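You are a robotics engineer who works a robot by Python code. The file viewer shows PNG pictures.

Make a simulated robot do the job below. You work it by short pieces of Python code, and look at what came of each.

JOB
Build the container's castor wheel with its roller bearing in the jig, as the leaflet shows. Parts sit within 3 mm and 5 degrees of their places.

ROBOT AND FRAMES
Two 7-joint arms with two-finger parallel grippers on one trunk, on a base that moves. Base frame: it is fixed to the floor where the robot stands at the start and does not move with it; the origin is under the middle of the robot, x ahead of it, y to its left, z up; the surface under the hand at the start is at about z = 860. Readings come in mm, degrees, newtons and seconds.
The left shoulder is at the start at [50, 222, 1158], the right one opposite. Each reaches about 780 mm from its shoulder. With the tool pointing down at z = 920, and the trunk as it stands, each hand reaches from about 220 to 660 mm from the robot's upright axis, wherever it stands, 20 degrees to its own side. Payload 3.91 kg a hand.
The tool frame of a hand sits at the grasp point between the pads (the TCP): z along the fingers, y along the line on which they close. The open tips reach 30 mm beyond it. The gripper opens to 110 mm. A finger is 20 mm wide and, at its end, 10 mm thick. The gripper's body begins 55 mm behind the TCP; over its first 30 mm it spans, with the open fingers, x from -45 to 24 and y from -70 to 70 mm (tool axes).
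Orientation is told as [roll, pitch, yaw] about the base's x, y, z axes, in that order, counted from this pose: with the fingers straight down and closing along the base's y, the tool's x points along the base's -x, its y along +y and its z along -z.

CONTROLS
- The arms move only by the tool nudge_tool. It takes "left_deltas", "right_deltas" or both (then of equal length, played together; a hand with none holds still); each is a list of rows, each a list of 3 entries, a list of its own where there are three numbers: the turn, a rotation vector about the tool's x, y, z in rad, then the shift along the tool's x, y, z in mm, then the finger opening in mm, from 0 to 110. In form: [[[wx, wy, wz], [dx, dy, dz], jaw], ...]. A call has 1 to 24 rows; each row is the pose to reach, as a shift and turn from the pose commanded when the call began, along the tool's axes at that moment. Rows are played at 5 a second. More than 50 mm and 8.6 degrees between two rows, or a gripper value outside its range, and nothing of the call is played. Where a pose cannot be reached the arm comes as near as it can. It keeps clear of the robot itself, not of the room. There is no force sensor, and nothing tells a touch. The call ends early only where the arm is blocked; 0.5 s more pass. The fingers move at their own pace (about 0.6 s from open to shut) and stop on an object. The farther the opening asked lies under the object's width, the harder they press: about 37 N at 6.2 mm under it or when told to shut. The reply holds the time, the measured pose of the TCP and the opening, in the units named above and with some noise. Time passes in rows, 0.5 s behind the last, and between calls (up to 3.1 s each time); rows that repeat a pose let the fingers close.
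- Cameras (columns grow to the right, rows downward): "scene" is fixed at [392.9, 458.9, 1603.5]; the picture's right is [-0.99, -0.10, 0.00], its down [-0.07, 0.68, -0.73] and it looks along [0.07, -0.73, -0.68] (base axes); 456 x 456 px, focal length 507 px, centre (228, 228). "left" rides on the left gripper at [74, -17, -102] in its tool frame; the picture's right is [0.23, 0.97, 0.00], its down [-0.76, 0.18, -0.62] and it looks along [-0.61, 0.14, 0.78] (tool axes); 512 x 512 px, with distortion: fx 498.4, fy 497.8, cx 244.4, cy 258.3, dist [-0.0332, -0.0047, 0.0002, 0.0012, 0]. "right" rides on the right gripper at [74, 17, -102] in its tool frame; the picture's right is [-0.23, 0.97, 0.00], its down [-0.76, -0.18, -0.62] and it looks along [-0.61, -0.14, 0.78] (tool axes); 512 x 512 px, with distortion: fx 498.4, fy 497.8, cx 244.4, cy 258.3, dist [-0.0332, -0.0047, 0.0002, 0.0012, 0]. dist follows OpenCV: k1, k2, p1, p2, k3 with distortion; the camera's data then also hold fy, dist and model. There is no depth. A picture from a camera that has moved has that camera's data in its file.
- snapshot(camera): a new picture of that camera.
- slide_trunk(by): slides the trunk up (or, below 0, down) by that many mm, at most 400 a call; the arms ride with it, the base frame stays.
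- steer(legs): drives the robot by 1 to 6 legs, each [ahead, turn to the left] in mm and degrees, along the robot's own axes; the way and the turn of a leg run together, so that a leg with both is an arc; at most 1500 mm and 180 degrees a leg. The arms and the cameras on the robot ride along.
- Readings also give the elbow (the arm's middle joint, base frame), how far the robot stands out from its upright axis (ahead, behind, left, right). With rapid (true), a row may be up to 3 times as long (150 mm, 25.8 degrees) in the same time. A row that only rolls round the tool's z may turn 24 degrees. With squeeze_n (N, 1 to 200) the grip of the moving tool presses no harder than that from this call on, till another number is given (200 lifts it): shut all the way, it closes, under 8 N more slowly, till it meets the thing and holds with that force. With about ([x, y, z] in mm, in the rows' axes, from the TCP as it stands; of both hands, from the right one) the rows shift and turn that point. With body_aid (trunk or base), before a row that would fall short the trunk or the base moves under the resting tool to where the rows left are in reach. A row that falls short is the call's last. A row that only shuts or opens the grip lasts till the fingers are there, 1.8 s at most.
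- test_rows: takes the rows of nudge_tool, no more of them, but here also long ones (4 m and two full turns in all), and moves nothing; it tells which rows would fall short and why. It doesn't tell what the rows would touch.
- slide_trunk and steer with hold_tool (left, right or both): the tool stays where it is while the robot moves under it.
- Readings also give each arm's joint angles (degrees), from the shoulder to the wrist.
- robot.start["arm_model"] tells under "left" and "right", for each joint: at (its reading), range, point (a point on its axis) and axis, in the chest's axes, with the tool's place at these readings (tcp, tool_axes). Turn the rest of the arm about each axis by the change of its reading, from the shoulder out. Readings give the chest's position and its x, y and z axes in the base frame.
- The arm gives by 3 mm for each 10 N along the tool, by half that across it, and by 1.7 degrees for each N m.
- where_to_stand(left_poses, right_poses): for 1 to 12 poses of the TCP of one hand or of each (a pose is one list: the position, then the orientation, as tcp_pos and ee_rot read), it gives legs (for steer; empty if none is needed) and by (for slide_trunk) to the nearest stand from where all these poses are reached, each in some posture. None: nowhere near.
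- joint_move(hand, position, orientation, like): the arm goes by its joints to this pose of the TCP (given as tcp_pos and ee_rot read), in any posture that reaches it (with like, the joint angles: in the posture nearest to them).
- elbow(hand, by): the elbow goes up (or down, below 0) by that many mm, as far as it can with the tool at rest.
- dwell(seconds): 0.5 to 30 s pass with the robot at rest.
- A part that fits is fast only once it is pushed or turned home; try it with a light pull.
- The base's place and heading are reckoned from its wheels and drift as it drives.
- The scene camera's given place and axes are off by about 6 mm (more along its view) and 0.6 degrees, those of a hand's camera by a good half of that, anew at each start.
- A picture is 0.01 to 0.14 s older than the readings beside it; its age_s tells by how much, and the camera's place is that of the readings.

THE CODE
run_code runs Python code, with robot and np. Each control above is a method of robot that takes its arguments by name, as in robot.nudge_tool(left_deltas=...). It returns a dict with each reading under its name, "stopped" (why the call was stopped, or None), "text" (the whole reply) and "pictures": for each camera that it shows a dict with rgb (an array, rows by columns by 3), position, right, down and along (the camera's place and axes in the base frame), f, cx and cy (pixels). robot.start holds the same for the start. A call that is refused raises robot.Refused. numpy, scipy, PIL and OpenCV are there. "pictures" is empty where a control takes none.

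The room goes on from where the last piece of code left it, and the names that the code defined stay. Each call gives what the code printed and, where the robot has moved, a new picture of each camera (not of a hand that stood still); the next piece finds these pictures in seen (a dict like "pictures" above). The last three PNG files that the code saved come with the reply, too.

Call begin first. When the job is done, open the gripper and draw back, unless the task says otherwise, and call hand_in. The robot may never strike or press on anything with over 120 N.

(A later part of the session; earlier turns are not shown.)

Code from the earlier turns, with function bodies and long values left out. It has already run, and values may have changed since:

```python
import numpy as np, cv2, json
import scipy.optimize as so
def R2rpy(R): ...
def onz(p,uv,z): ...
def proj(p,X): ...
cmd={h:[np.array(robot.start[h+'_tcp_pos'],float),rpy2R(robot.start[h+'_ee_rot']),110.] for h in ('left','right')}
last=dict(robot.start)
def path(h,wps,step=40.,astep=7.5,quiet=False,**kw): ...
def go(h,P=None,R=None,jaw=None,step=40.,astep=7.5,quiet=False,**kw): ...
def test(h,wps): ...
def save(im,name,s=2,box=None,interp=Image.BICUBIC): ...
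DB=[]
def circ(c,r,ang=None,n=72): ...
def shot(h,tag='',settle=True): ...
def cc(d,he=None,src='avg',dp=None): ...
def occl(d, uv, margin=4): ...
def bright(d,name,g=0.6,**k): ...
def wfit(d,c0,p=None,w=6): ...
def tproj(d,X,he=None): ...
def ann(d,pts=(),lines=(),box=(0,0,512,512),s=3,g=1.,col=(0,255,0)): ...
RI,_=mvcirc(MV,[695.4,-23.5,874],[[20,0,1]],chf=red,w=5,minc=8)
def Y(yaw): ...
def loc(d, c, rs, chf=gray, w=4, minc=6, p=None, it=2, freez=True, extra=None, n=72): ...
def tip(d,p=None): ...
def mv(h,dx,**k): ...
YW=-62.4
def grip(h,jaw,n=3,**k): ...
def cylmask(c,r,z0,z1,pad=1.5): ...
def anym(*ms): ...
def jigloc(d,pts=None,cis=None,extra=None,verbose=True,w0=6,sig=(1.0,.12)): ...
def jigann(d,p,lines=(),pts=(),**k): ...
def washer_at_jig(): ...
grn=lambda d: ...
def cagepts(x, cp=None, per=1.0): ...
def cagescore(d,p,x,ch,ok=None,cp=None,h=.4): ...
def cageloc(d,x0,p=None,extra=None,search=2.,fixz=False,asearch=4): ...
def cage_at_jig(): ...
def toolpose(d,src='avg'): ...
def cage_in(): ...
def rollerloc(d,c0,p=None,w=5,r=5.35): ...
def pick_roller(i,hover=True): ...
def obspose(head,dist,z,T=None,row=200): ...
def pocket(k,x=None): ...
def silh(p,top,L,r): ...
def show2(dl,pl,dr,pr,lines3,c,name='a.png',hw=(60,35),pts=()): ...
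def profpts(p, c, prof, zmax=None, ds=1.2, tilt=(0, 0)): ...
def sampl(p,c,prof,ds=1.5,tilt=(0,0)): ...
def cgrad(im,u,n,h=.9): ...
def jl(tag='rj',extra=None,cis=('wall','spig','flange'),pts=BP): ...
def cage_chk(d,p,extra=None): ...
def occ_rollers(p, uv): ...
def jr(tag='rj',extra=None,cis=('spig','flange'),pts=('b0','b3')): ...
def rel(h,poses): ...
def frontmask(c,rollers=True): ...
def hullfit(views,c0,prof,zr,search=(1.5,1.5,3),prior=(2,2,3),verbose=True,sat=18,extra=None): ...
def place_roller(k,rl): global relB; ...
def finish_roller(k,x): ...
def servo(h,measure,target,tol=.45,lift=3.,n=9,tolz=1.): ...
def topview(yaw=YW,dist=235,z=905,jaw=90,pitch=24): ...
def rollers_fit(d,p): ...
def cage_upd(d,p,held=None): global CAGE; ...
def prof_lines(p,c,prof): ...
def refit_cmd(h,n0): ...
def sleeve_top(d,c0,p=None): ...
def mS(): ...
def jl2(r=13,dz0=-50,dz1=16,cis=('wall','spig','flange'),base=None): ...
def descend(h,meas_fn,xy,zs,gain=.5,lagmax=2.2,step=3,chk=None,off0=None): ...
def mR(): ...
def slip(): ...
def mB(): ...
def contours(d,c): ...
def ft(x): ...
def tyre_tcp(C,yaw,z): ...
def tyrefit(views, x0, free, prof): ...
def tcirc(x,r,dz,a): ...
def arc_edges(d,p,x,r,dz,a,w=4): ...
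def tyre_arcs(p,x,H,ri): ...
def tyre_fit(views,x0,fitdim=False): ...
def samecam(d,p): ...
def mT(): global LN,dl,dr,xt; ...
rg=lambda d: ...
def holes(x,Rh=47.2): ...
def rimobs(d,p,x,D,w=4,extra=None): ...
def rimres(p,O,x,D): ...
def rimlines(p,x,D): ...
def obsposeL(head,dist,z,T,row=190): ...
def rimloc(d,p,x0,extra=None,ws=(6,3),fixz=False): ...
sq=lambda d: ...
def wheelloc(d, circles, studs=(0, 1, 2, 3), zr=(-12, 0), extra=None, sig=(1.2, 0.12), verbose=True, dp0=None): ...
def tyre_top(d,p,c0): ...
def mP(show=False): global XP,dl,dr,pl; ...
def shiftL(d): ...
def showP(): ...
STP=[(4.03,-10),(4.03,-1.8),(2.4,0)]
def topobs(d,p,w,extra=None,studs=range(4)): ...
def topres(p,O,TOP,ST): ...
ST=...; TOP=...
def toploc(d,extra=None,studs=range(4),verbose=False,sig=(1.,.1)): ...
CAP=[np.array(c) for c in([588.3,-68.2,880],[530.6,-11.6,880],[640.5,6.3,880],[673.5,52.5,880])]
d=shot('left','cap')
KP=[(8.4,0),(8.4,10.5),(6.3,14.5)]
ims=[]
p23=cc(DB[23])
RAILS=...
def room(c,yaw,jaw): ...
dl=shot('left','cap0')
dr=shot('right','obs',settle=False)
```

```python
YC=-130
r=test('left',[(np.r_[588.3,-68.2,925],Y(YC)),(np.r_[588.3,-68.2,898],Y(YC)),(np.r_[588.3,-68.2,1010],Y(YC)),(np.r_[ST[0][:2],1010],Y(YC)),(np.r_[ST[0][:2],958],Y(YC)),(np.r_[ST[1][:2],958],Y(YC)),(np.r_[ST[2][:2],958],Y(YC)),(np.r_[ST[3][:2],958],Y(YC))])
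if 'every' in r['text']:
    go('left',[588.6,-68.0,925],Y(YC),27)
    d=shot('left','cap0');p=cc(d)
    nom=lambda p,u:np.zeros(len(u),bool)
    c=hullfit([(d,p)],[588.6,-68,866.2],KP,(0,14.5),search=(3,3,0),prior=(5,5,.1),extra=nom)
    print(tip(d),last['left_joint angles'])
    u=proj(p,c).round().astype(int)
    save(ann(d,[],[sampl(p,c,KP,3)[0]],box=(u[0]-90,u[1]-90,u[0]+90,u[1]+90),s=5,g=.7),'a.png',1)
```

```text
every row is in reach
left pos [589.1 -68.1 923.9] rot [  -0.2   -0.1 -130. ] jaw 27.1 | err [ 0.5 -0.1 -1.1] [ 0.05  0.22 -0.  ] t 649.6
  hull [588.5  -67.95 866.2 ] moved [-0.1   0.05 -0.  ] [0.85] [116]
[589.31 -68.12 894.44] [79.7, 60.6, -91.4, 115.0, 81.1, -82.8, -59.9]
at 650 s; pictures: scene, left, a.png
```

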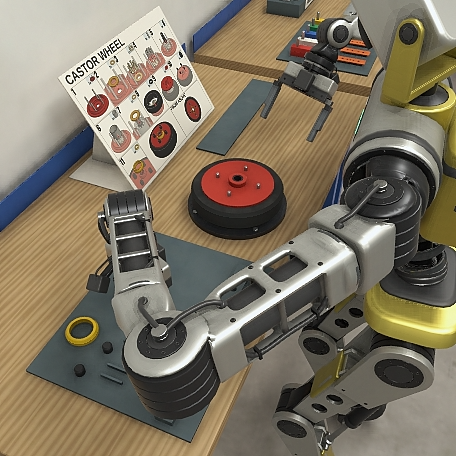

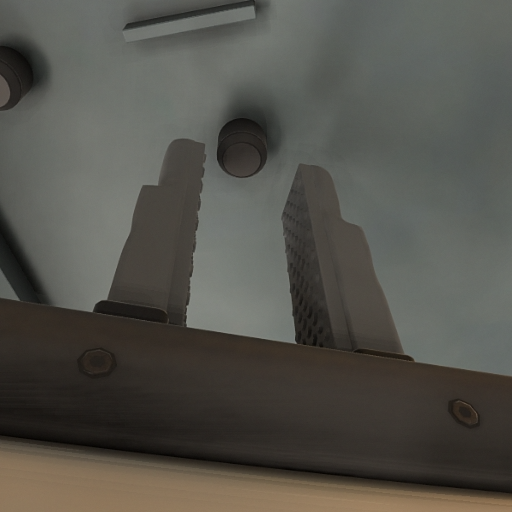

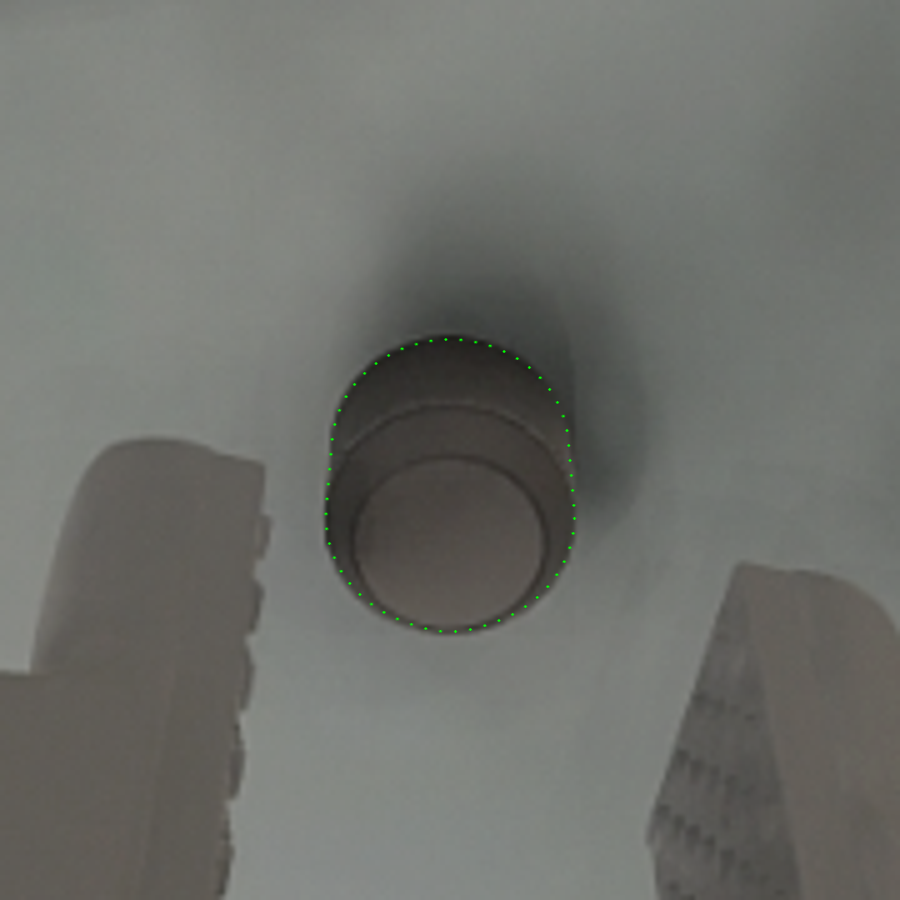

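```python
d0=d
go('left',[588.2,-68.0,912],step=8)
d1=shot('left','cap0');p1=cc(d1)
V=[(dl,cc(dl)),(d0,cc(d0)),(d1,p1)]
def shapefit(V,c0,x0):
    ims=[cv2.GaussianBlur(d['rgb'].astype(np.float32),(0,0),.7) for d,p in V]
    def prof(x): return [(x[0],0),(x[0],x[1]),(x[2],x[3])]
    def sc(x):
        s=0
        for i,((d,p),im) in enumerate(zip(V,ims)):
            c=np.r_[x[4+2*i:6+2*i],c0[2]]
            u,n,z=sampl(p,c,prof(x));ok=~occl(d,u,1)
            s+=np.tanh(cgrad(im,u[ok],n[ok])/30).mean()
            for r,dz in prof(x)[1:]:
                a=np.linspace(0,6.283,60,endpoint=False);u=proj(p,circ(c+[0,0,dz],r,a));n=u-proj(p,c+[0,0,dz]);n/=np.linalg.norm(n,axis=1,keepdims=True)
                s+=.3*np.tanh(cgrad(im,u,n)/8).mean()
        return -s
    x=np.r_[x0,np.tile(c0[:2],len(V))]
    for i,v in enumerate(V): x[4+2*i:6+2*i]=hullfit([v],c0,prof(x),(0,20),search=(2,2,0),prior=(5,5,.1),extra=nom)[:2]
    s=so.minimize(sc,x,method='Powell',bounds=[(a-1,a+1) for a in x],options=dict(xtol=.01,ftol=1e-5))
    return s.x,prof(s.x)
x,pf=shapefit(V,np.array([588.5,-68,866.2]),[8.6,10.5,6.3,14.5]);print(x,tip(d1))
ims=[]
for i,(dd,pp) in enumerate(V):
    c=np.r_[x[4+2*i:6+2*i],866.2];u=proj(pp,c+[0,0,7]).round().astype(int)
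    ims.append(ann(dd,[],prof_lines(pp,c,pf),box=(u[0]-50,u[1]-50,u[0]+50,u[1]+50),s=5,g=.6))
save(np.hstack(ims),'a.png',1)
```

```text
left pos [590.1 -68.5 912.2] rot [   0.     0.  -129.8] jaw 27.1 | err [ 1.9 -0.5  0.2] [0.  0.  0.2] t 651.0
  hull [588.69 -67.67 866.2 ] moved [ 0.19  0.33 -0.  ] [0.86] [119]
  hull [588.4 -67.9 866.2] moved [-0.1  0.1 -0. ] [0.88] [118]
  hull [588.78 -68.72 866.2 ] moved [ 0.28 -0.72  0.  ] [0.76] [126]
[  8.47  11.34   6.41  15.35 588.45 -67.41 588.5  -67.69 588.93 -68.44] [589.12 -68.54 881.81]
at 651 s; pictures: scene, left, a.png
```

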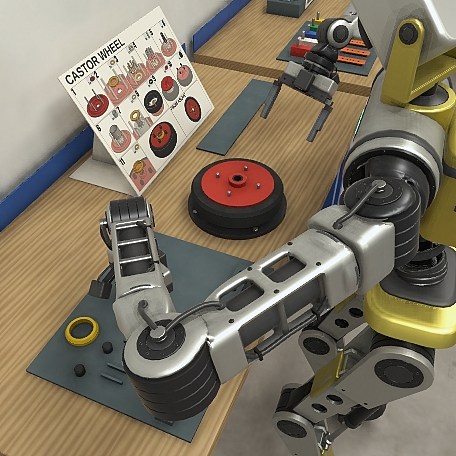

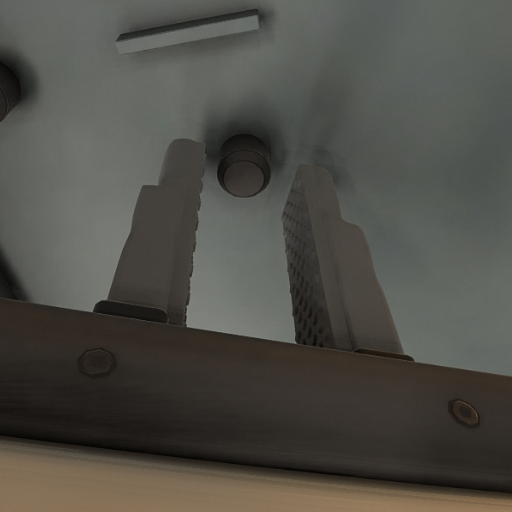

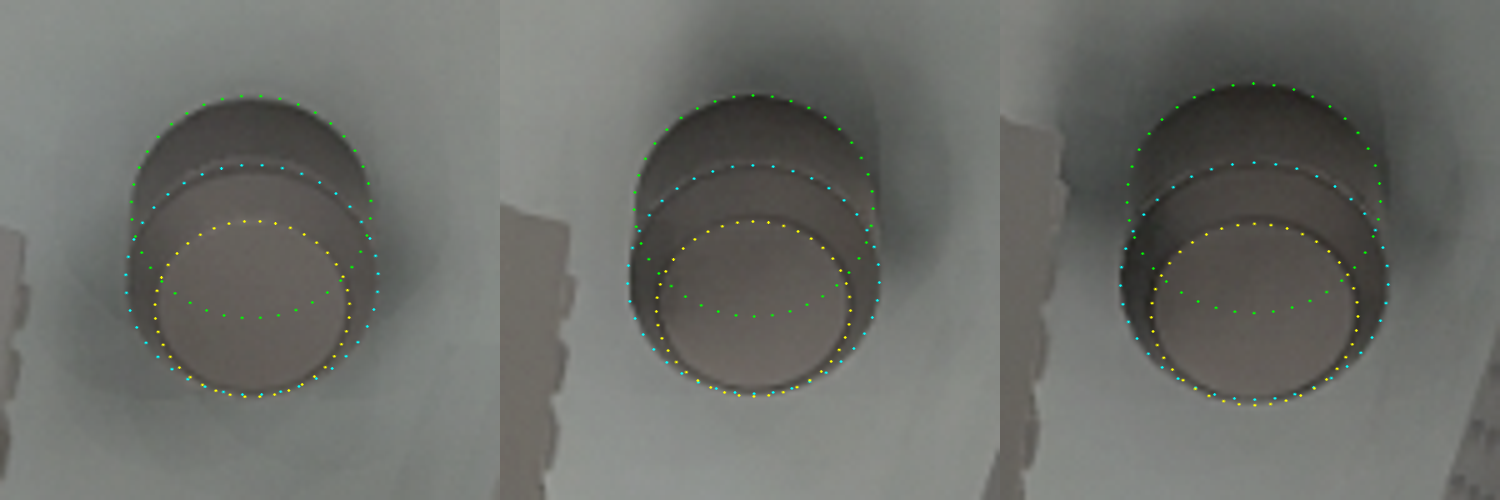

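```python
KP=[(8.5,0),(8.5,11.2),(6.45,15.0)]
def caprel(c0,z=866.2,s=2.5,show=True):
    d=shot('left','cap');p=cc(d)
    c=hullfit([(d,p)],np.r_[c0[:2],z],KP,(0,20),search=(s,s,0),prior=(5,5,.1),extra=nom)
    t=tip(d,p);print('  tip',t,'cap-tip (tool)',p['tR'].T@(c-t),'jaw',d['jaw'])
    if show:
        u=proj(p,c+[0,0,7]).round().astype(int)
        save(ann(d,[],prof_lines(p,c,KP),box=(u[0]-90,u[1]-70,u[0]+90,u[1]+70),s=5,g=.6),'a.png',1)
    return c,t,d,p
go('left',[587.9,-67.9,898.6],step=4)
c,t,d,p=caprel([588.7,-68.2])
```

```text
left pos [588.  -68.6 898.4] rot [  -0.1    0.  -129.8] jaw 27.1 | err [ 0.1 -0.7 -0.2] [0.06 0.08 0.2 ] t 652.5
  hull [588.57 -68.   866.2 ] moved [-0.13  0.2  -0.  ] [0.78] [136]
  tip [588.1  -68.39 868.27] cap-tip (tool) [0.61 0.11 2.07] jaw 27.1
at 653 s; pictures: scene, left, a.png
```

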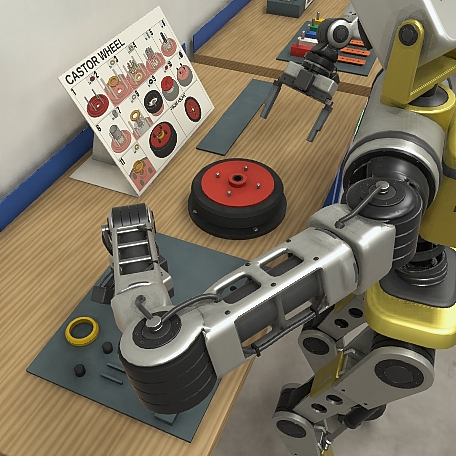

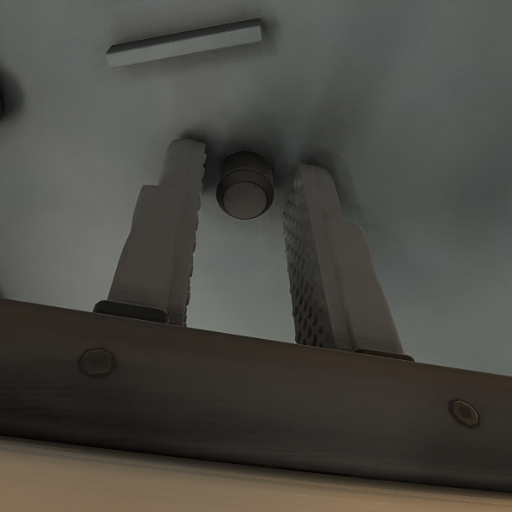

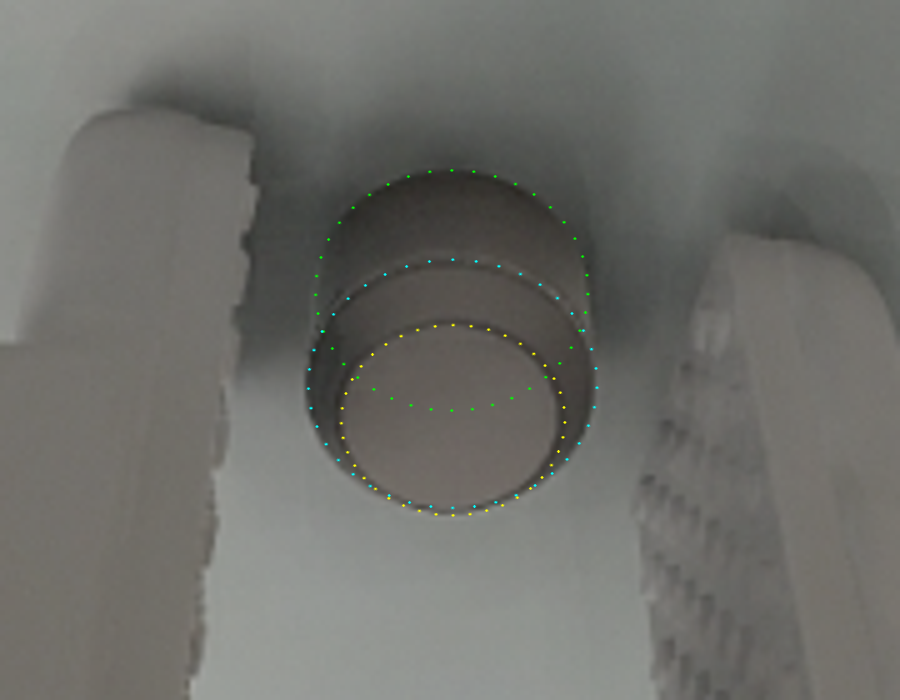

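```python
grip('left',0,n=6,squeeze_n=30)
c,t,d,p=caprel(c,show=False)
OFF0=p['tR'].T@(c-t)
mv('left',[0,0,30],step=10)
d=shot('left','capheld');p=cc(d);cb=tip(d,p)+p['tR']@OFF0
c2=hullfit([(d,p)],cb,KP,(0,20),search=(1.5,1.5,0),prior=(5,5,.1),extra=nom);print(p['tR'].T@(c2-tip(d,p)),d['jaw'])
u=proj(p,c2+[0,0,7]).round().astype(int)
save(ann(d,[],prof_lines(p,c2,KP),box=(u[0]-90,u[1]-70,u[0]+90,u[1]+70),s=5,g=.6),'a.png',1)
```

```text
jaw 16.1 t 654.8
  hull [588.68 -68.28 866.2 ] moved [ 0.11 -0.28  0.  ] [0.75] [48]
  tip [588.1  -68.39 868.27] cap-tip (tool) [0.46 0.37 2.07] jaw 16.1
left pos [587.8 -68.1 928.8] rot [   0.     0.  -129.8] jaw 16.1 | err [-0.1 -0.2  0.2] [0.  0.  0.2] t 656.3
  hull [588.59 -67.86 896.42] moved [-0.08  0.01 -0.  ] [1.] [48]
[0.42 0.3  2.07] 16.1
at 657 s; pictures: scene, left, a.png
```

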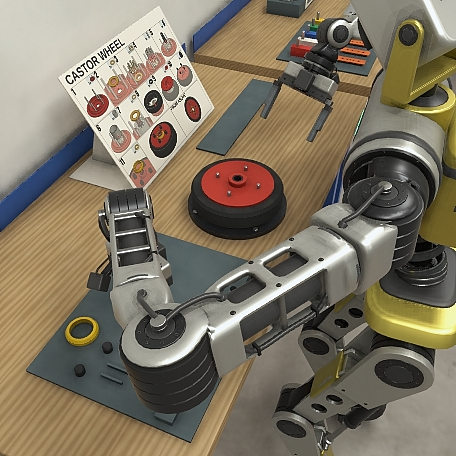

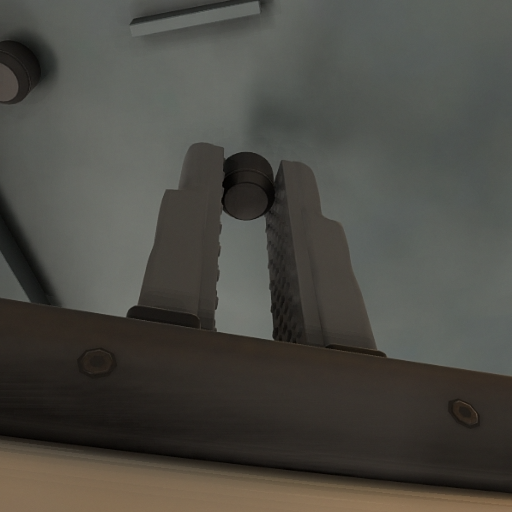

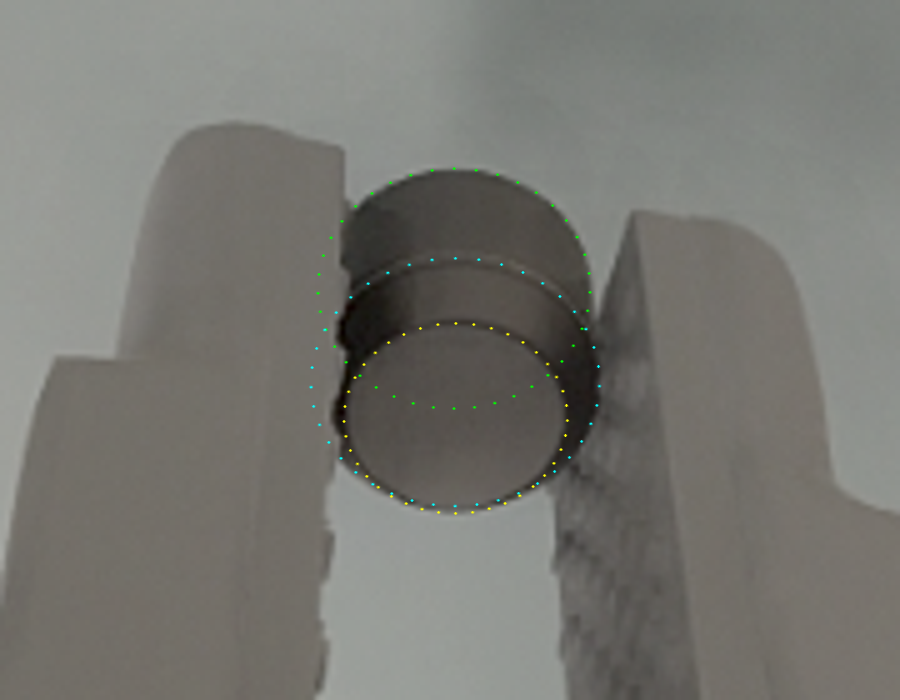

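```python
OFFC=p['tR'].T@(c2-tip(d,p))
def tcp_for(cb): return np.array(cb,float)-Y(YC)@(OFFC+[0,0,30])
K=1
T=tcp_for(np.r_[ST[K][:2],ST[K][2]+12])
path('left',[(np.r_[cmd['left'][0][:2],1010],None,None,30),(np.r_[T[:2],1010],None,None,35),(T,None,None,10)])
DONE=[]
def handmask(pl,jaw):
    def m(p,uv):
        uv=np.array(uv,float).reshape(-1,2);bad=np.zeros(len(uv),bool);w=max(jaw,0)/2
        boxes=[[[x,sg*y,z] for z,t,hw in((30.5,11,11),(0,16,12),(-35,22,14),(-55,24,14)) for x in(-hw,hw) for y in(w-.5,w+t)] for sg in(-1,1)]+[[[x,y,z] for x in(-45,30) for y in(-72,72) for z in(-53,-130)]]
        for b in boxes:
            h=cv2.convexHull(proj(p,pl['tP']+np.array(b)@pl['tR'].T).astype(np.float32))
            bad|=np.array([cv2.pointPolygonTest(h,(float(a),float(b_)),True)>=-2 for a,b_ in uv],bool)
        return bad
    return m
ZP=TOP['plate'][2]
def capviews(K,studs=None,verbose=False):
    dl=shot('left','capw');dr=shot('right','capw',settle=False)
    p0=cc(dl);cb=tip(dl,p0)+p0['tR']@OFFC
    ms=[cylmask(cb,8.5,cb[2],cb[2]+15,2)]+[cylmask(ST[i],8.5,ZP,ZP+17,1.5) for i in DONE]
    studs=[i for i in range(4) if i not in DONE] if studs is None else studs
    pl=toploc(dl,extra=anym(*ms),studs=studs,verbose=verbose)
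    hm=handmask(pl,dl['jaw'])
    pr=toploc(dr,extra=anym(hm,*ms),studs=studs,verbose=verbose)
    return dl,pl,dr,pr,hm
dl,pl,dr,pr,hm=capviews(K,verbose=True)
cb=tip(dl,pl)+pl['tR']@OFFC;print(cb,ST[K])
show2(dl,pl,dr,pr,[lambda p:sampl(p,cb,KP,3)[0],lambda p:sampl(p,ST[K],STP,3)[0]],cb,hw=(70,45))
```

```text
left pos [ 473.4 -349.4  978.8] rot [   0.     0.  -129.8] jaw 16.1 | err [ 0.95 -2.7  -1.61] [0.  0.  0.2] t 660.2
  top dp [-1.05 -0.23  0.75  0.03  0.14  0.66] {'plate': 76, 'bore': 16, 2: 28} 0.41
  top dp [ 1.42  1.69  0.26 -0.02 -0.12 -0.04] {'plate': 120, 'bore': 40, 0: 21, 1: 15, 2: 19, 3: 22} 0.73
[ 472.26 -348.07  948.69] [ 472.95 -346.57  936.34]
at 661 s; pictures: scene, left, a.png
```

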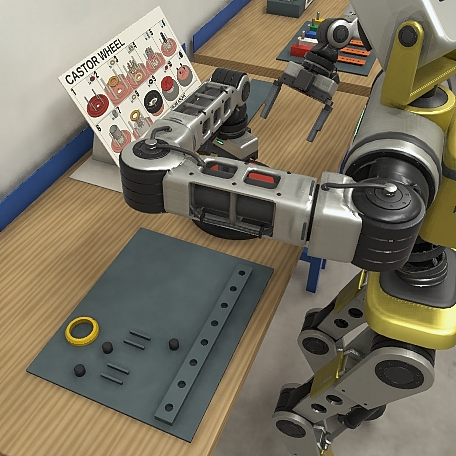

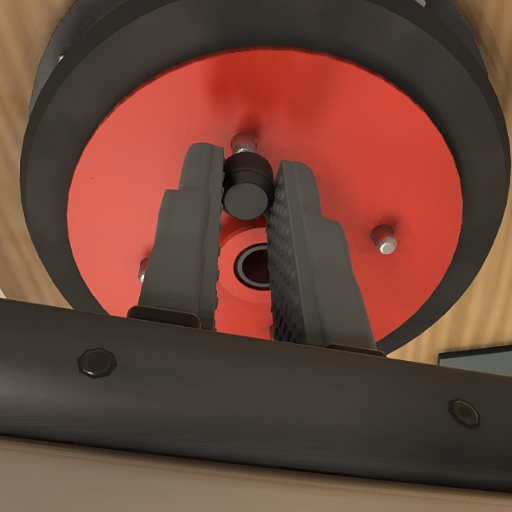

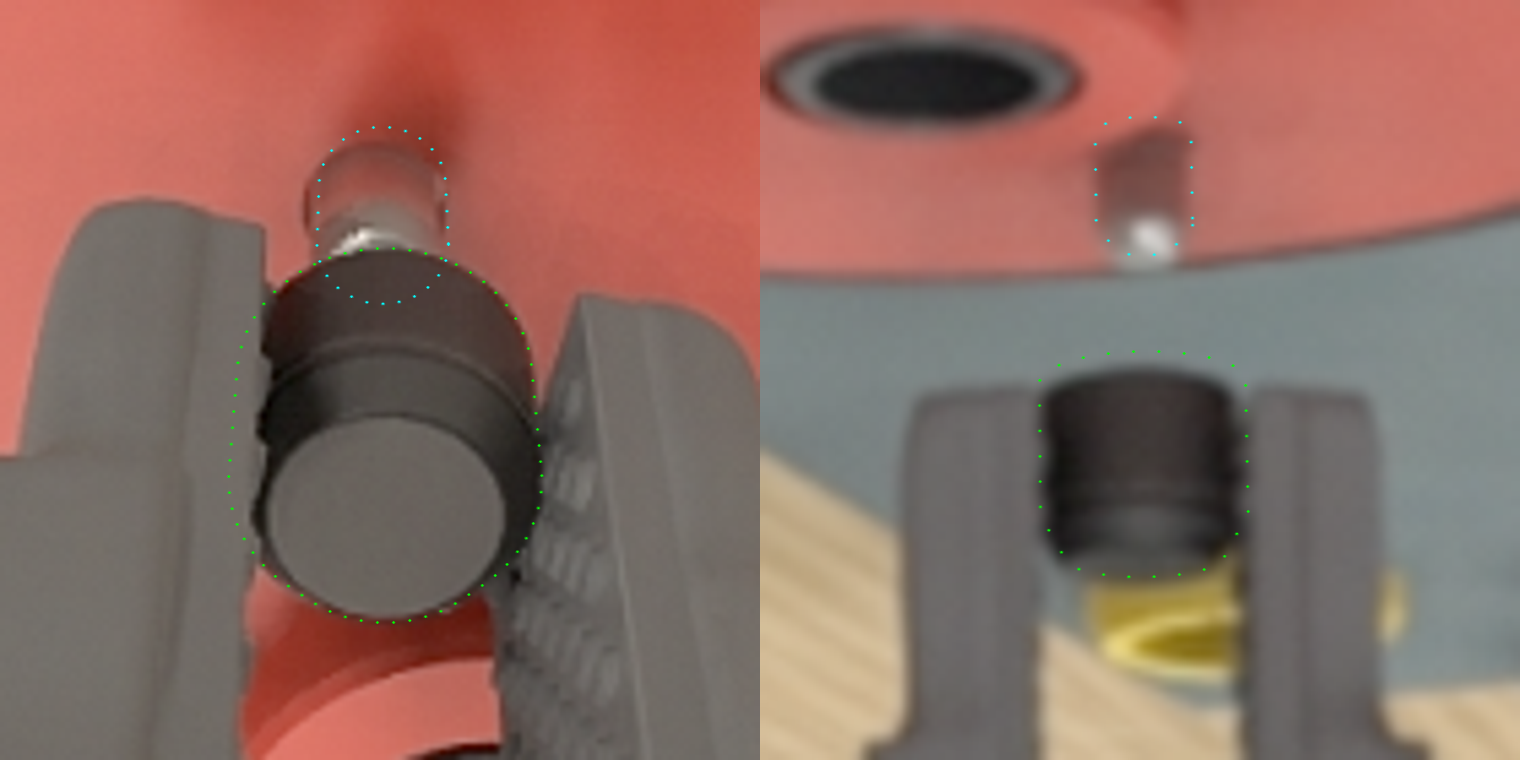

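```python
print(STP,TOP)
def toplines(p): return [proj(p,circ(TOP['plate'][:3],TOP['plate'][3],n=120)),proj(p,circ(TOP['bore'][:3],TOP['bore'][3],n=30)),np.vstack([sampl(p,s,STP,2)[0] for s in ST])]
save(ann(dr,[],toplines(pr),box=(100,90,390,280),s=5.5,g=.8),'a.png',1)
save(ann(dl,[],toplines(pl),box=(50,30,480,350),s=3.5,g=.8),'b.png',1)
```

```text
[(4.03, -10), (4.03, -1.8), (2.4, 0)] {'plate': array([ 458.62, -392.15,  927.48,   77.67]), 'bore': array([ 458.65, -392.19,  938.52,   11.97])}
at 661 s; pictures: a.png, b.png
```

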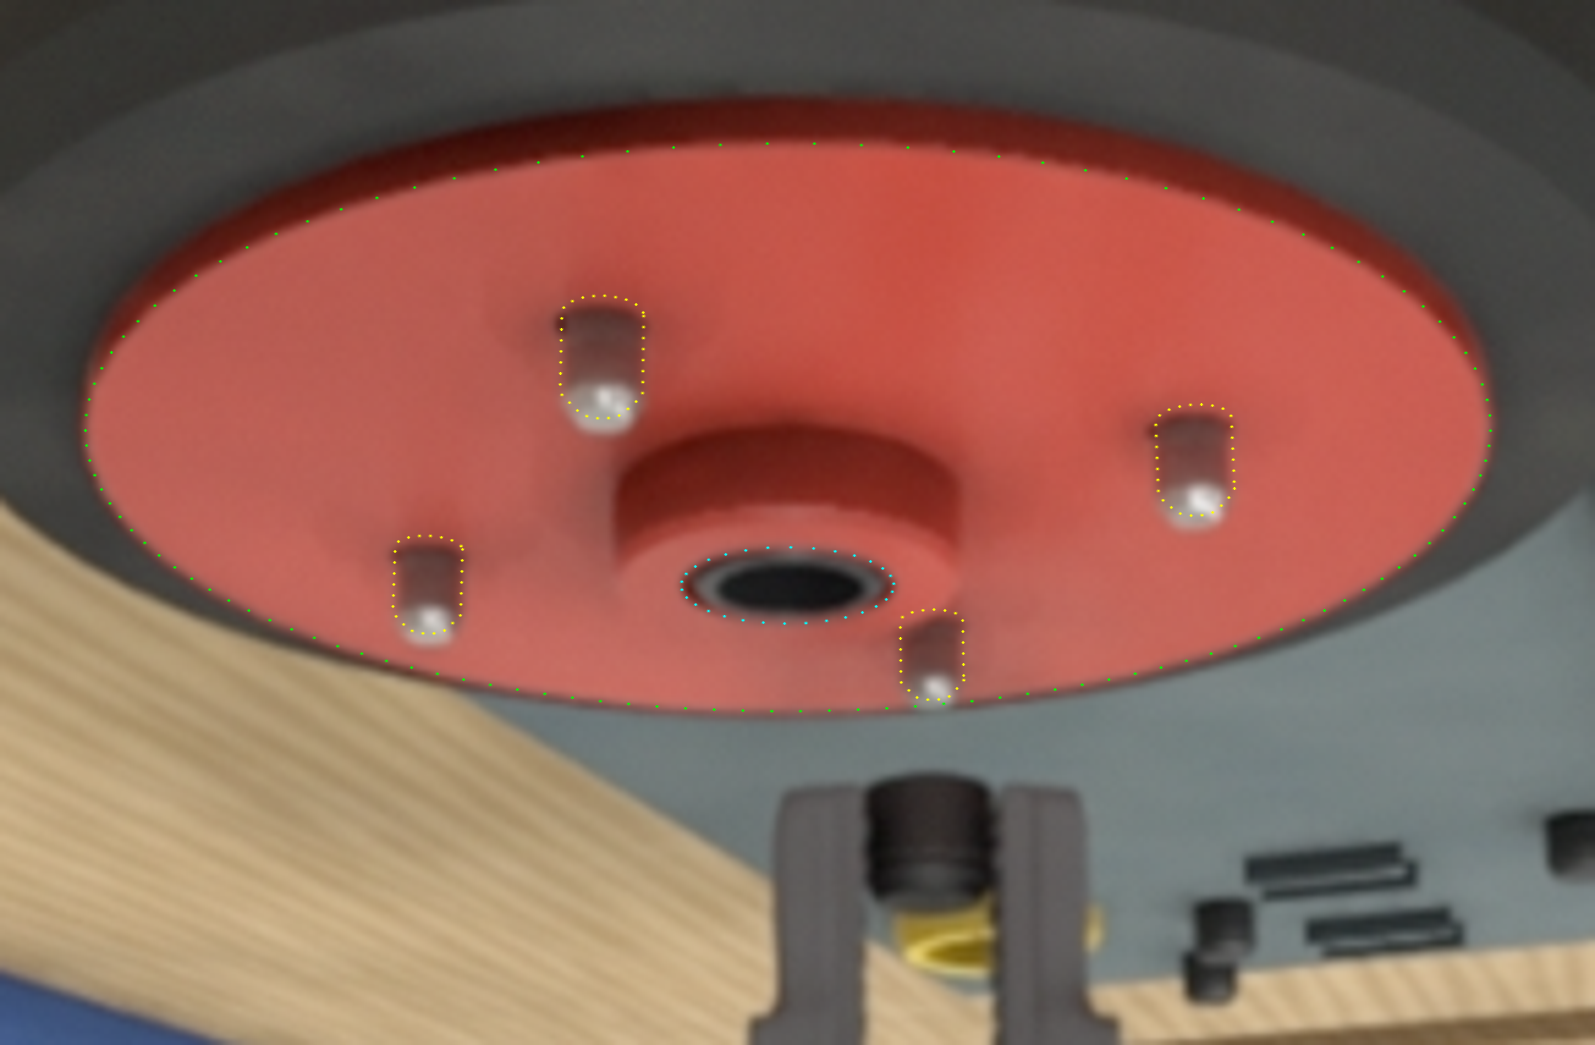

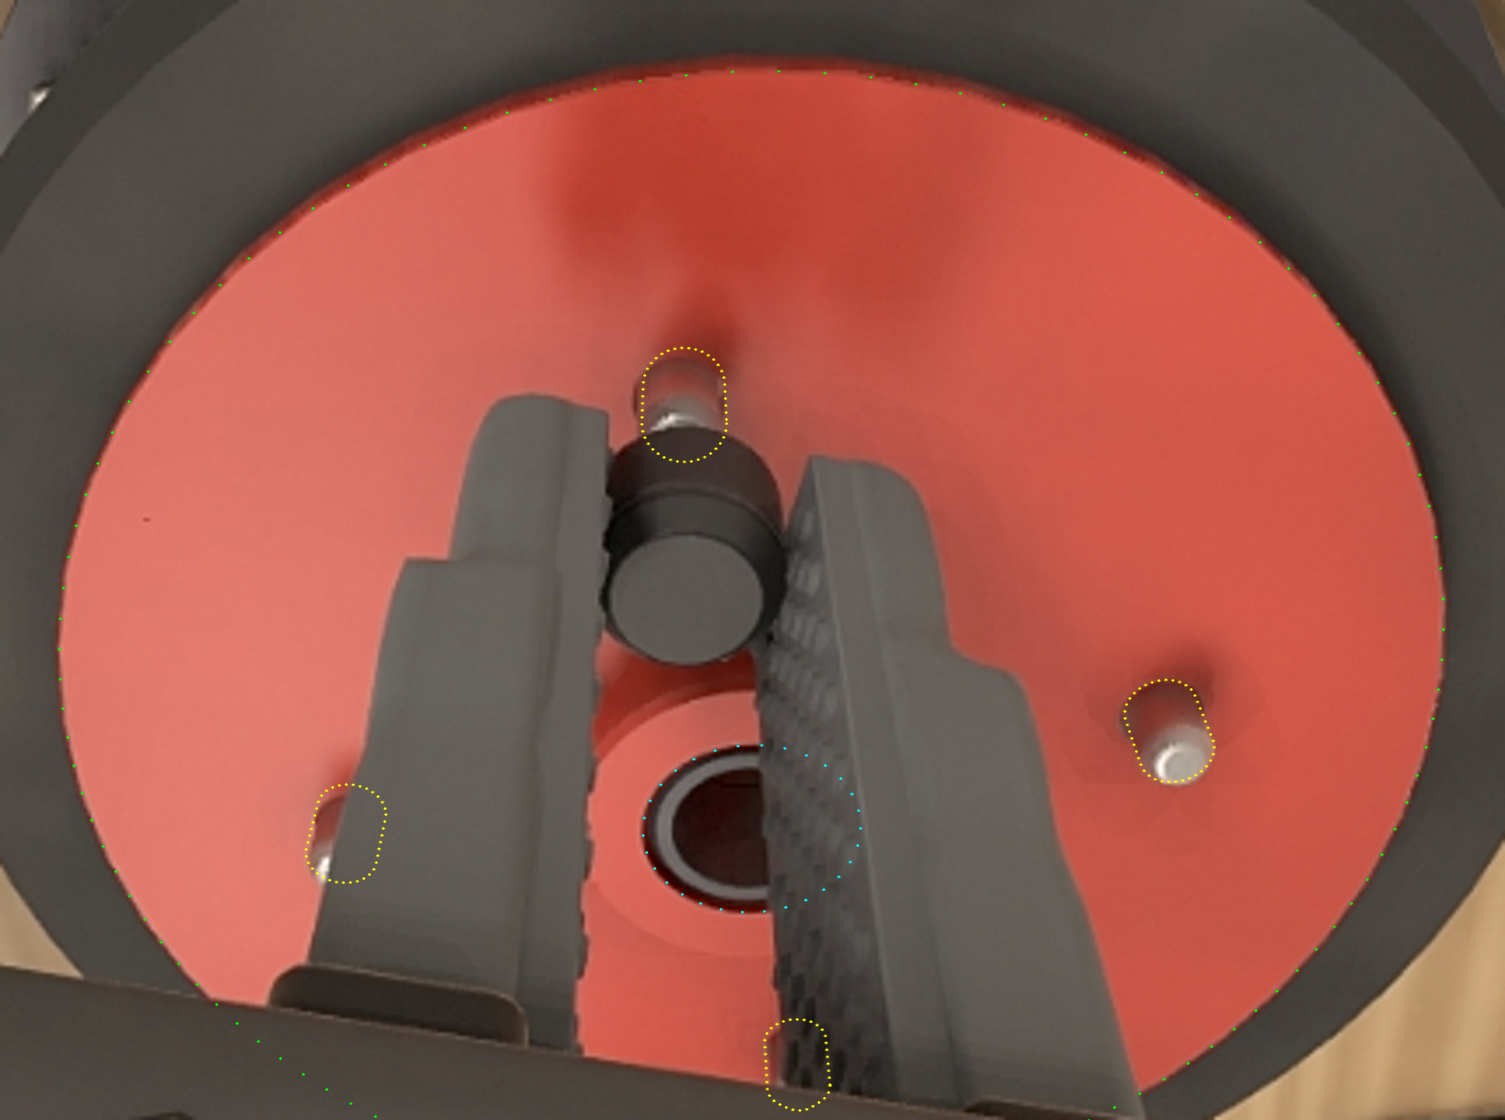

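```python
for d in DB[-22:]: print(d['n'],d['h'],d['tag'],d['P'].round(),'dp' in d)
print(np.array(ST))
```

```text
326 right rimj [ 458. -392.  957.] False
327 left rimj [ 470. -245. 1027.] False
328 right rimj [ 458. -392.  957.] False
329 left rimj [ 470. -245. 1027.] False
330 right w9 [ 418. -414. 1053.] True
331 left w9 [ 470. -245. 1027.] True
332 right w9 [ 482. -436. 1051.] True
333 left w9 [ 485. -369. 1033.] False
334 left w9 [ 462. -360. 1032.] False
335 left w9 [ 440. -367. 1032.] False
336 left w9 [ 428. -389. 1032.] False
337 right w9 [ 352. -519. 1015.] False
338 left cap [589. -68. 924.] False
339 left cap0 [590. -68. 925.] False
340 right obs [ 352. -519. 1015.] False
341 left cap0 [589. -68. 924.] False
342 left cap0 [590. -69. 913.] False
343 left cap [588. -69. 899.] False
344 left cap [588. -69. 899.] False
345 left capheld [588. -68. 928.] False
346 left capw [ 473. -349.  979.] True
347 right capw [ 352. -519. 1015.] True
[[ 413.77 -377.61  936.34]
 [ 472.95 -346.57  936.34]
 [ 503.73 -405.83  936.34]
 [ 444.73 -436.73  936.34]]
at 661 s; pictures: none, as the robot has not moved
```

```python
VS=[]
for n in (330,332,333,334,335,336,337,340):
    d=DB[n];VS.append((d,toploc(d,studs=(),verbose=True)))
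STP2=[(4.03,-10),(4.03,-2.0),(2.3,0)]
STn=[]
for i in range(4):
    s=hullfit(VS,ST[i]+[0,0,.8],STP2,(-6,0),search=(1,1,1),prior=(3,3,3),extra=nom);STn.append(s)
rows=[]
for i in range(4):
    r_=[]
    for d,p in VS:
        u=proj(p,STn[i]-[0,0,4]).round().astype(int);b=np.clip([u[0]-19,u[1]-19],0,512-38)
        r_.append(ann(d,[],[sampl(p,STn[i],STP2,2.5)[0]],box=(b[0],b[1],b[0]+38,b[1]+38),s=5,g=.8))
    rows.append(np.hstack(r_))
save(np.vstack(rows),'a.png',1)
print(np.array(STn),np.mean(STn,0),[np.linalg.norm(s[:2]-np.mean(STn,0)[:2]).round(2) for s in STn])
```

```text
top dp [ 1.05  0.34  0.54  0.04  0.02 -0.  ] {'plate': 120, 'bore': 40} 0.31
  top dp [-0.21  0.24  0.59  0.08  0.05  0.  ] {'plate': 120, 'bore': 40} 0.25
  top dp [-0.73  0.09  0.02 -0.07  0.08 -0.  ] {'plate': 101, 'bore': 40} 0.3
  top dp [ 0.24 -0.55  0.16 -0.05 -0.1   0.  ] {'plate': 97, 'bore': 40} 0.26
  top dp [ 0.09 -0.67  0.47  0.   -0.01 -0.  ] {'plate': 98, 'bore': 40} 0.28
  top dp [ 0.92 -0.56  0.58 -0.04 -0.04 -0.  ] {'plate': 98, 'bore': 40} 0.26
  top dp [ 1.75  1.48  0.48 -0.   -0.16 -0.  ] {'plate': 120, 'bore': 40} 0.54
  top dp [ 1.45  1.64  1.   -0.03 -0.09 -0.  ] {'plate': 120, 'bore': 40} 0.59
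  hull [ 413.87 -377.55  936.93] moved [ 0.1   0.06 -0.2 ] [0.95 0.95 0.95 0.95 0.96 0.92 0.95 0.96] [23, 21, 23, 24, 26, 27, 21, 21]
  hull [ 472.89 -346.74  937.01] moved [-0.05 -0.18 -0.12] [0.96 0.93 0.94 0.96 0.95 0.97 0.96 0.97] [21, 19, 26, 27, 25, 23, 18, 18]
  hull [ 503.48 -405.68  937.45] moved [-0.24  0.14  0.32] [0.97 0.91 0.95 0.97 0.96 0.97 0.96 0.97] [19, 23, 26, 24, 22, 21, 18, 18]
  hull [ 444.62 -436.54  937.44] moved [-0.11  0.19  0.3 ] [0.96 0.89 0.94 0.98 0.97 0.95 0.96 0.97] [23, 24, 22, 21, 22, 24, 22, 22]
[[ 413.87 -377.55  936.93]
 [ 472.89 -346.74  937.01]
 [ 503.48 -405.68  937.45]
 [ 444.62 -436.54  937.44]] [ 458.72 -391.63  937.21] [np.float64(47.0), np.float64(47.07), np.float64(46.92), np.float64(47.07)]
at 661 s; pictures: a.png
```

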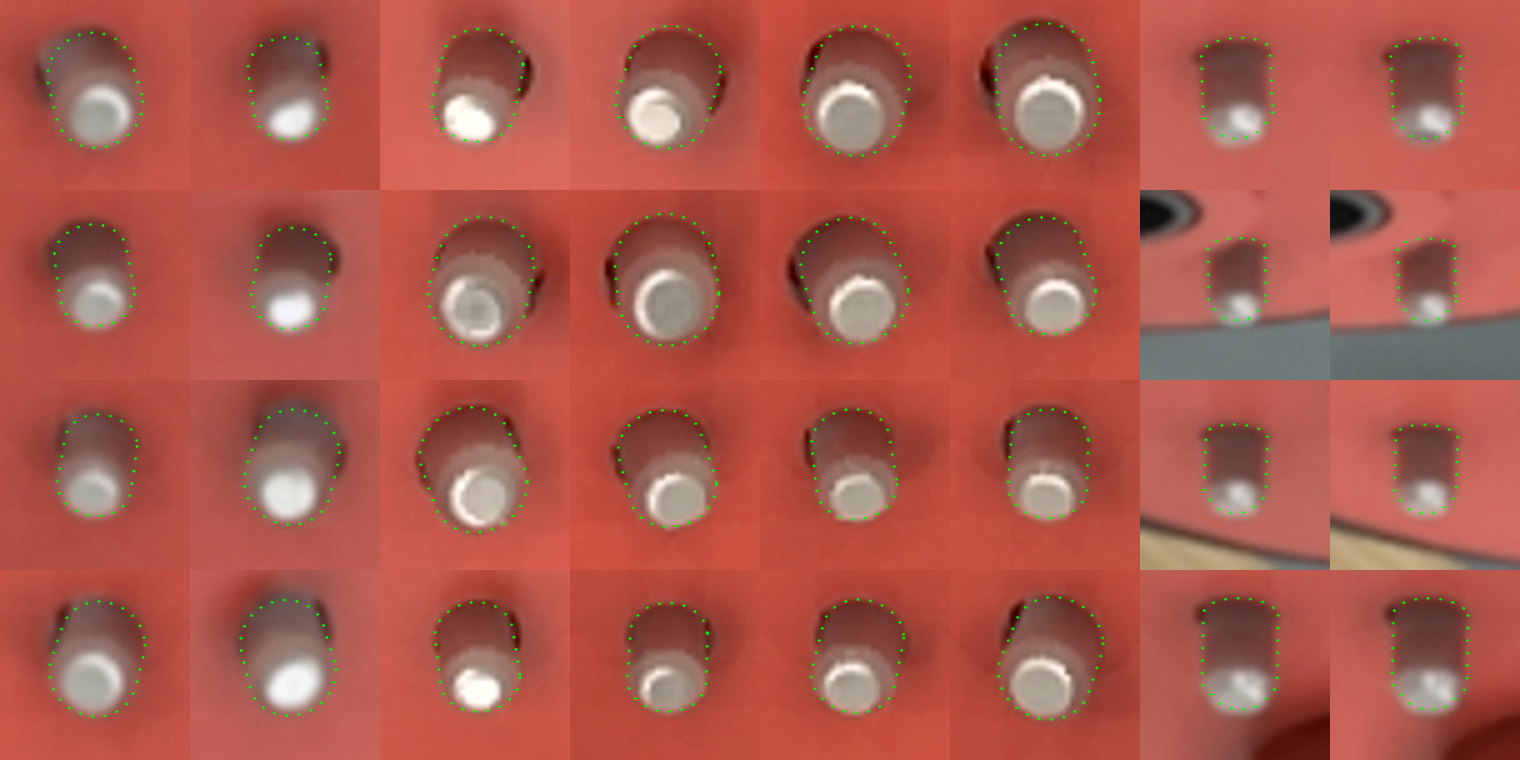

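```python
ST=[np.r_[s[:2],937.4] for s in STn];STP=STP2
CV={}
def capmeas(verbose=False,search=(1.5,1.5,1.5)):
    dl,pl,dr,pr,hm=capviews(K,verbose=verbose)
    cb=tip(dl,pl)+pl['tR']@OFFC
    c=hullfit([(dl,pl),(dr,pr)],cb,KP,(0,20),search=search,prior=(2,2,2),extra=nom,verbose=verbose)
    CV.update(dl=dl,pl=pl,dr=dr,pr=pr,c=c,cb=cb,off=pl['tR'].T@(c-tip(dl,pl)))
    return c
def capshow(name='a.png'):
    c=CV['c'];show2(CV['dl'],CV['pl'],CV['dr'],CV['pr'],[lambda p:sampl(p,c,KP,3)[0],lambda p:sampl(p,ST[K],STP,3)[0]],c+[0,0,3],name=name,hw=(60,35))
c=capmeas(True);print(CV['off'],OFFC,c-ST[K])
go('left',cmd['left'][0]+np.r_[(ST[K][:2]-c[:2])*.7,ST[K][2]+5-c[2]],step=4)
c=capmeas(True);print(CV['off'],OFFC,c-ST[K]);capshow()
```

```text
top dp [-0.59 -0.34  0.76  0.    0.12  0.11] {'plate': 76, 'bore': 16, 2: 24} 0.35
  top dp [ 1.32  1.87  0.24 -0.01 -0.12 -0.11] {'plate': 120, 'bore': 40, 0: 20, 1: 16, 2: 17, 3: 22} 0.72
  hull [ 472.96 -347.75  949.3 ] moved [0.19 0.45 0.57] [0.98 0.99] [49, 60]
[0.89 0.16 1.5 ] [0.42 0.3  2.07] [ 0.07 -1.   11.9 ]
left pos [ 472.7 -345.2  973. ] rot [   0.     0.  -129.8] jaw 16.1 | err [ 0.3   0.79 -0.5 ] [0.  0.  0.2] t 661.9
  top dp [-0.48 -0.52  0.17 -0.    0.19  0.39] {'plate': 79, 'bore': 15, 2: 19} 0.38
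  top dp [ 1.3   1.82  0.27 -0.02 -0.12 -0.11] {'plate': 115, 'bore': 40, 0: 20, 1: 15, 2: 17, 3: 21} 0.76
  hull [ 472.86 -345.73  942.27] moved [0.23 0.37 0.72] [0.93 0.99] [48, 60]
[0.85 0.24 1.35] [0.42 0.3  2.07] [-0.04  1.02  4.87]
at 662 s; pictures: scene, left, a.png
```

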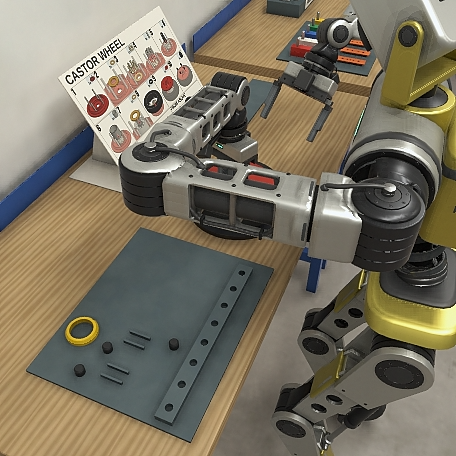

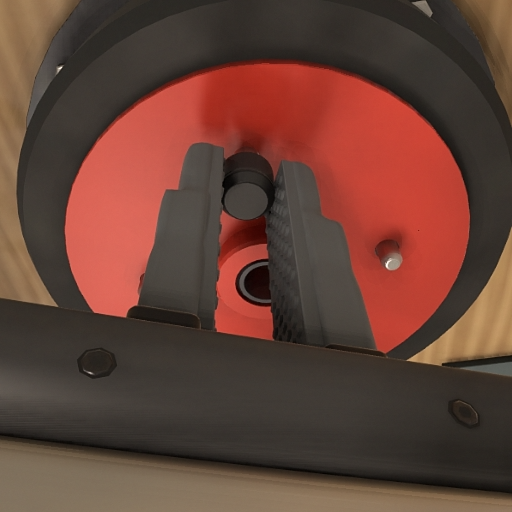

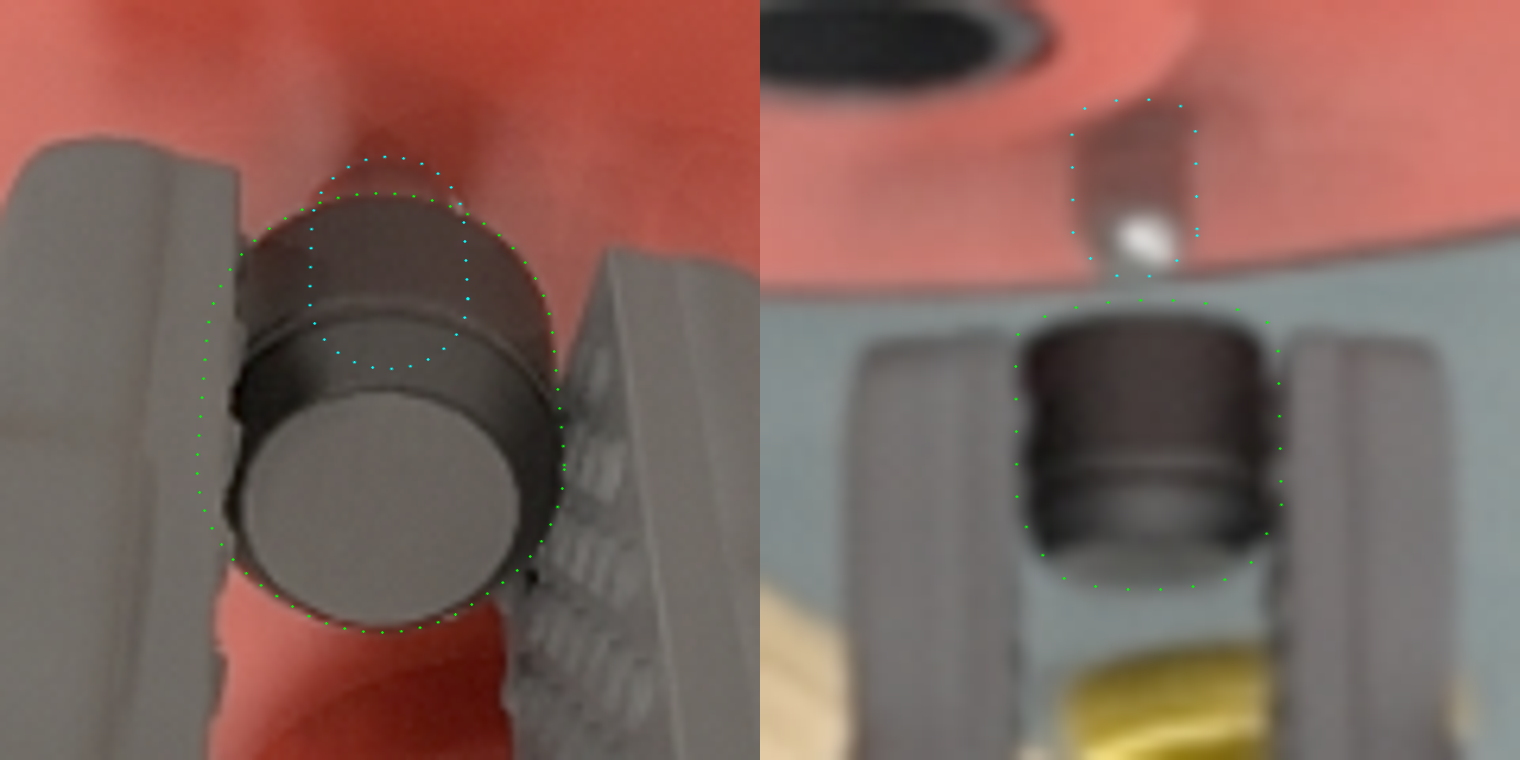

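```python
OFFC=np.array([.87,.2,1.4])
x=servo('left',capmeas,np.r_[ST[K][:2],ST[K][2]+3],tol=.35,tolz=1.,n=7);capshow();print(CV['off'])
```

```text
err [-0.02 -1.   -2.01]
   err [ 0.23 -0.06  0.35]
[0.91 0.25 1.22]
at 664 s; pictures: scene, a.png
```

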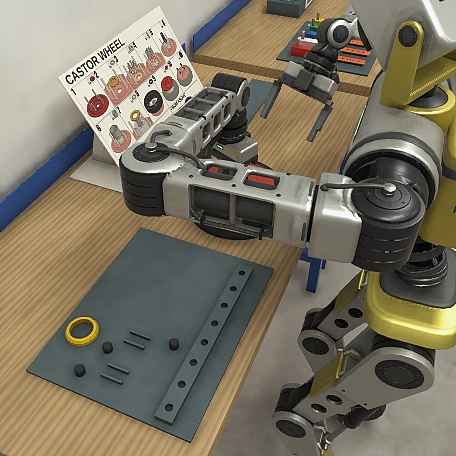

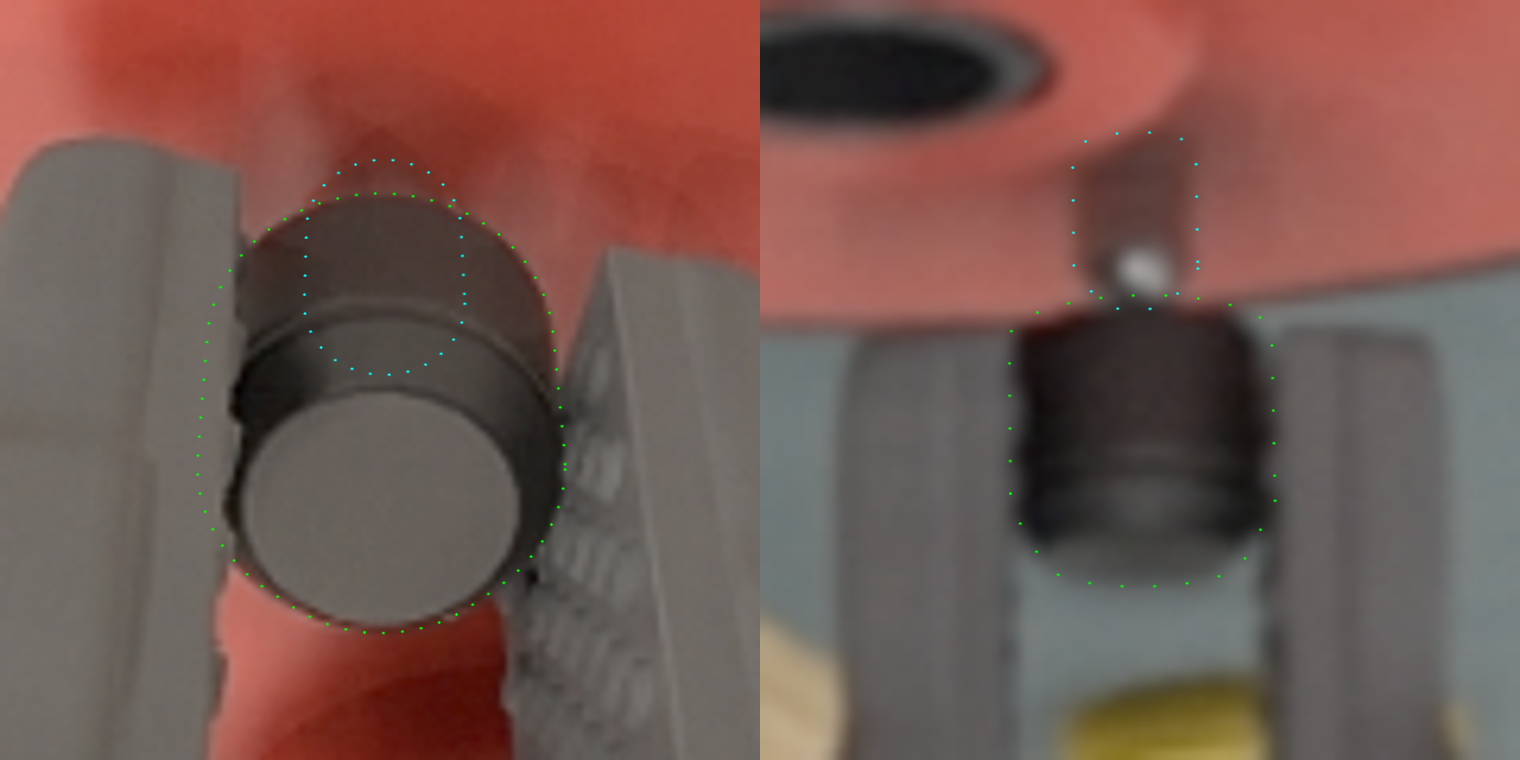

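```python
chk=lambda:(CV['off'].round(2),CV['dl']['jaw'],R2rpy(CV['pl']['tR']).round(2))
x,off0=descend('left',capmeas,ST[K][:2],[938,935.5,933,930.5,928],gain=.5,lagmax=2.2,chk=chk);capshow()
```

```text
z 938 at 938.17 lag 0.17 xy [-0.22  0.19] (array([1.03, 0.18, 1.14]), 16.1, array([  -0.15,   -0.12, -129.57]))
  z 935.5 at 935.47 lag -0.03 xy [0.77 0.04] (array([0.94, 0.3 , 1.15]), 16.1, array([  -0.11,   -0.07, -129.73]))
  z 933 at 933.53 lag 0.53 xy [-0.01 -0.07] (array([0.99, 0.26, 1.02]), 16.1, array([  -0.13,   -0.1 , -129.55]))
  z 930.5 at 931.23 lag 0.73 xy [ 0.  -0.2] (array([0.85, 0.33, 1.3 ]), 16.1, array([  -0.11,   -0.08, -129.58]))
  z 928 at 929.0 lag 1.0 xy [-0.01 -0.11] (array([0.99, 0.3 , 1.06]), 16.1, array([  -0.11,   -0.07, -129.55]))
at 670 s; pictures: scene, left, a.png
```

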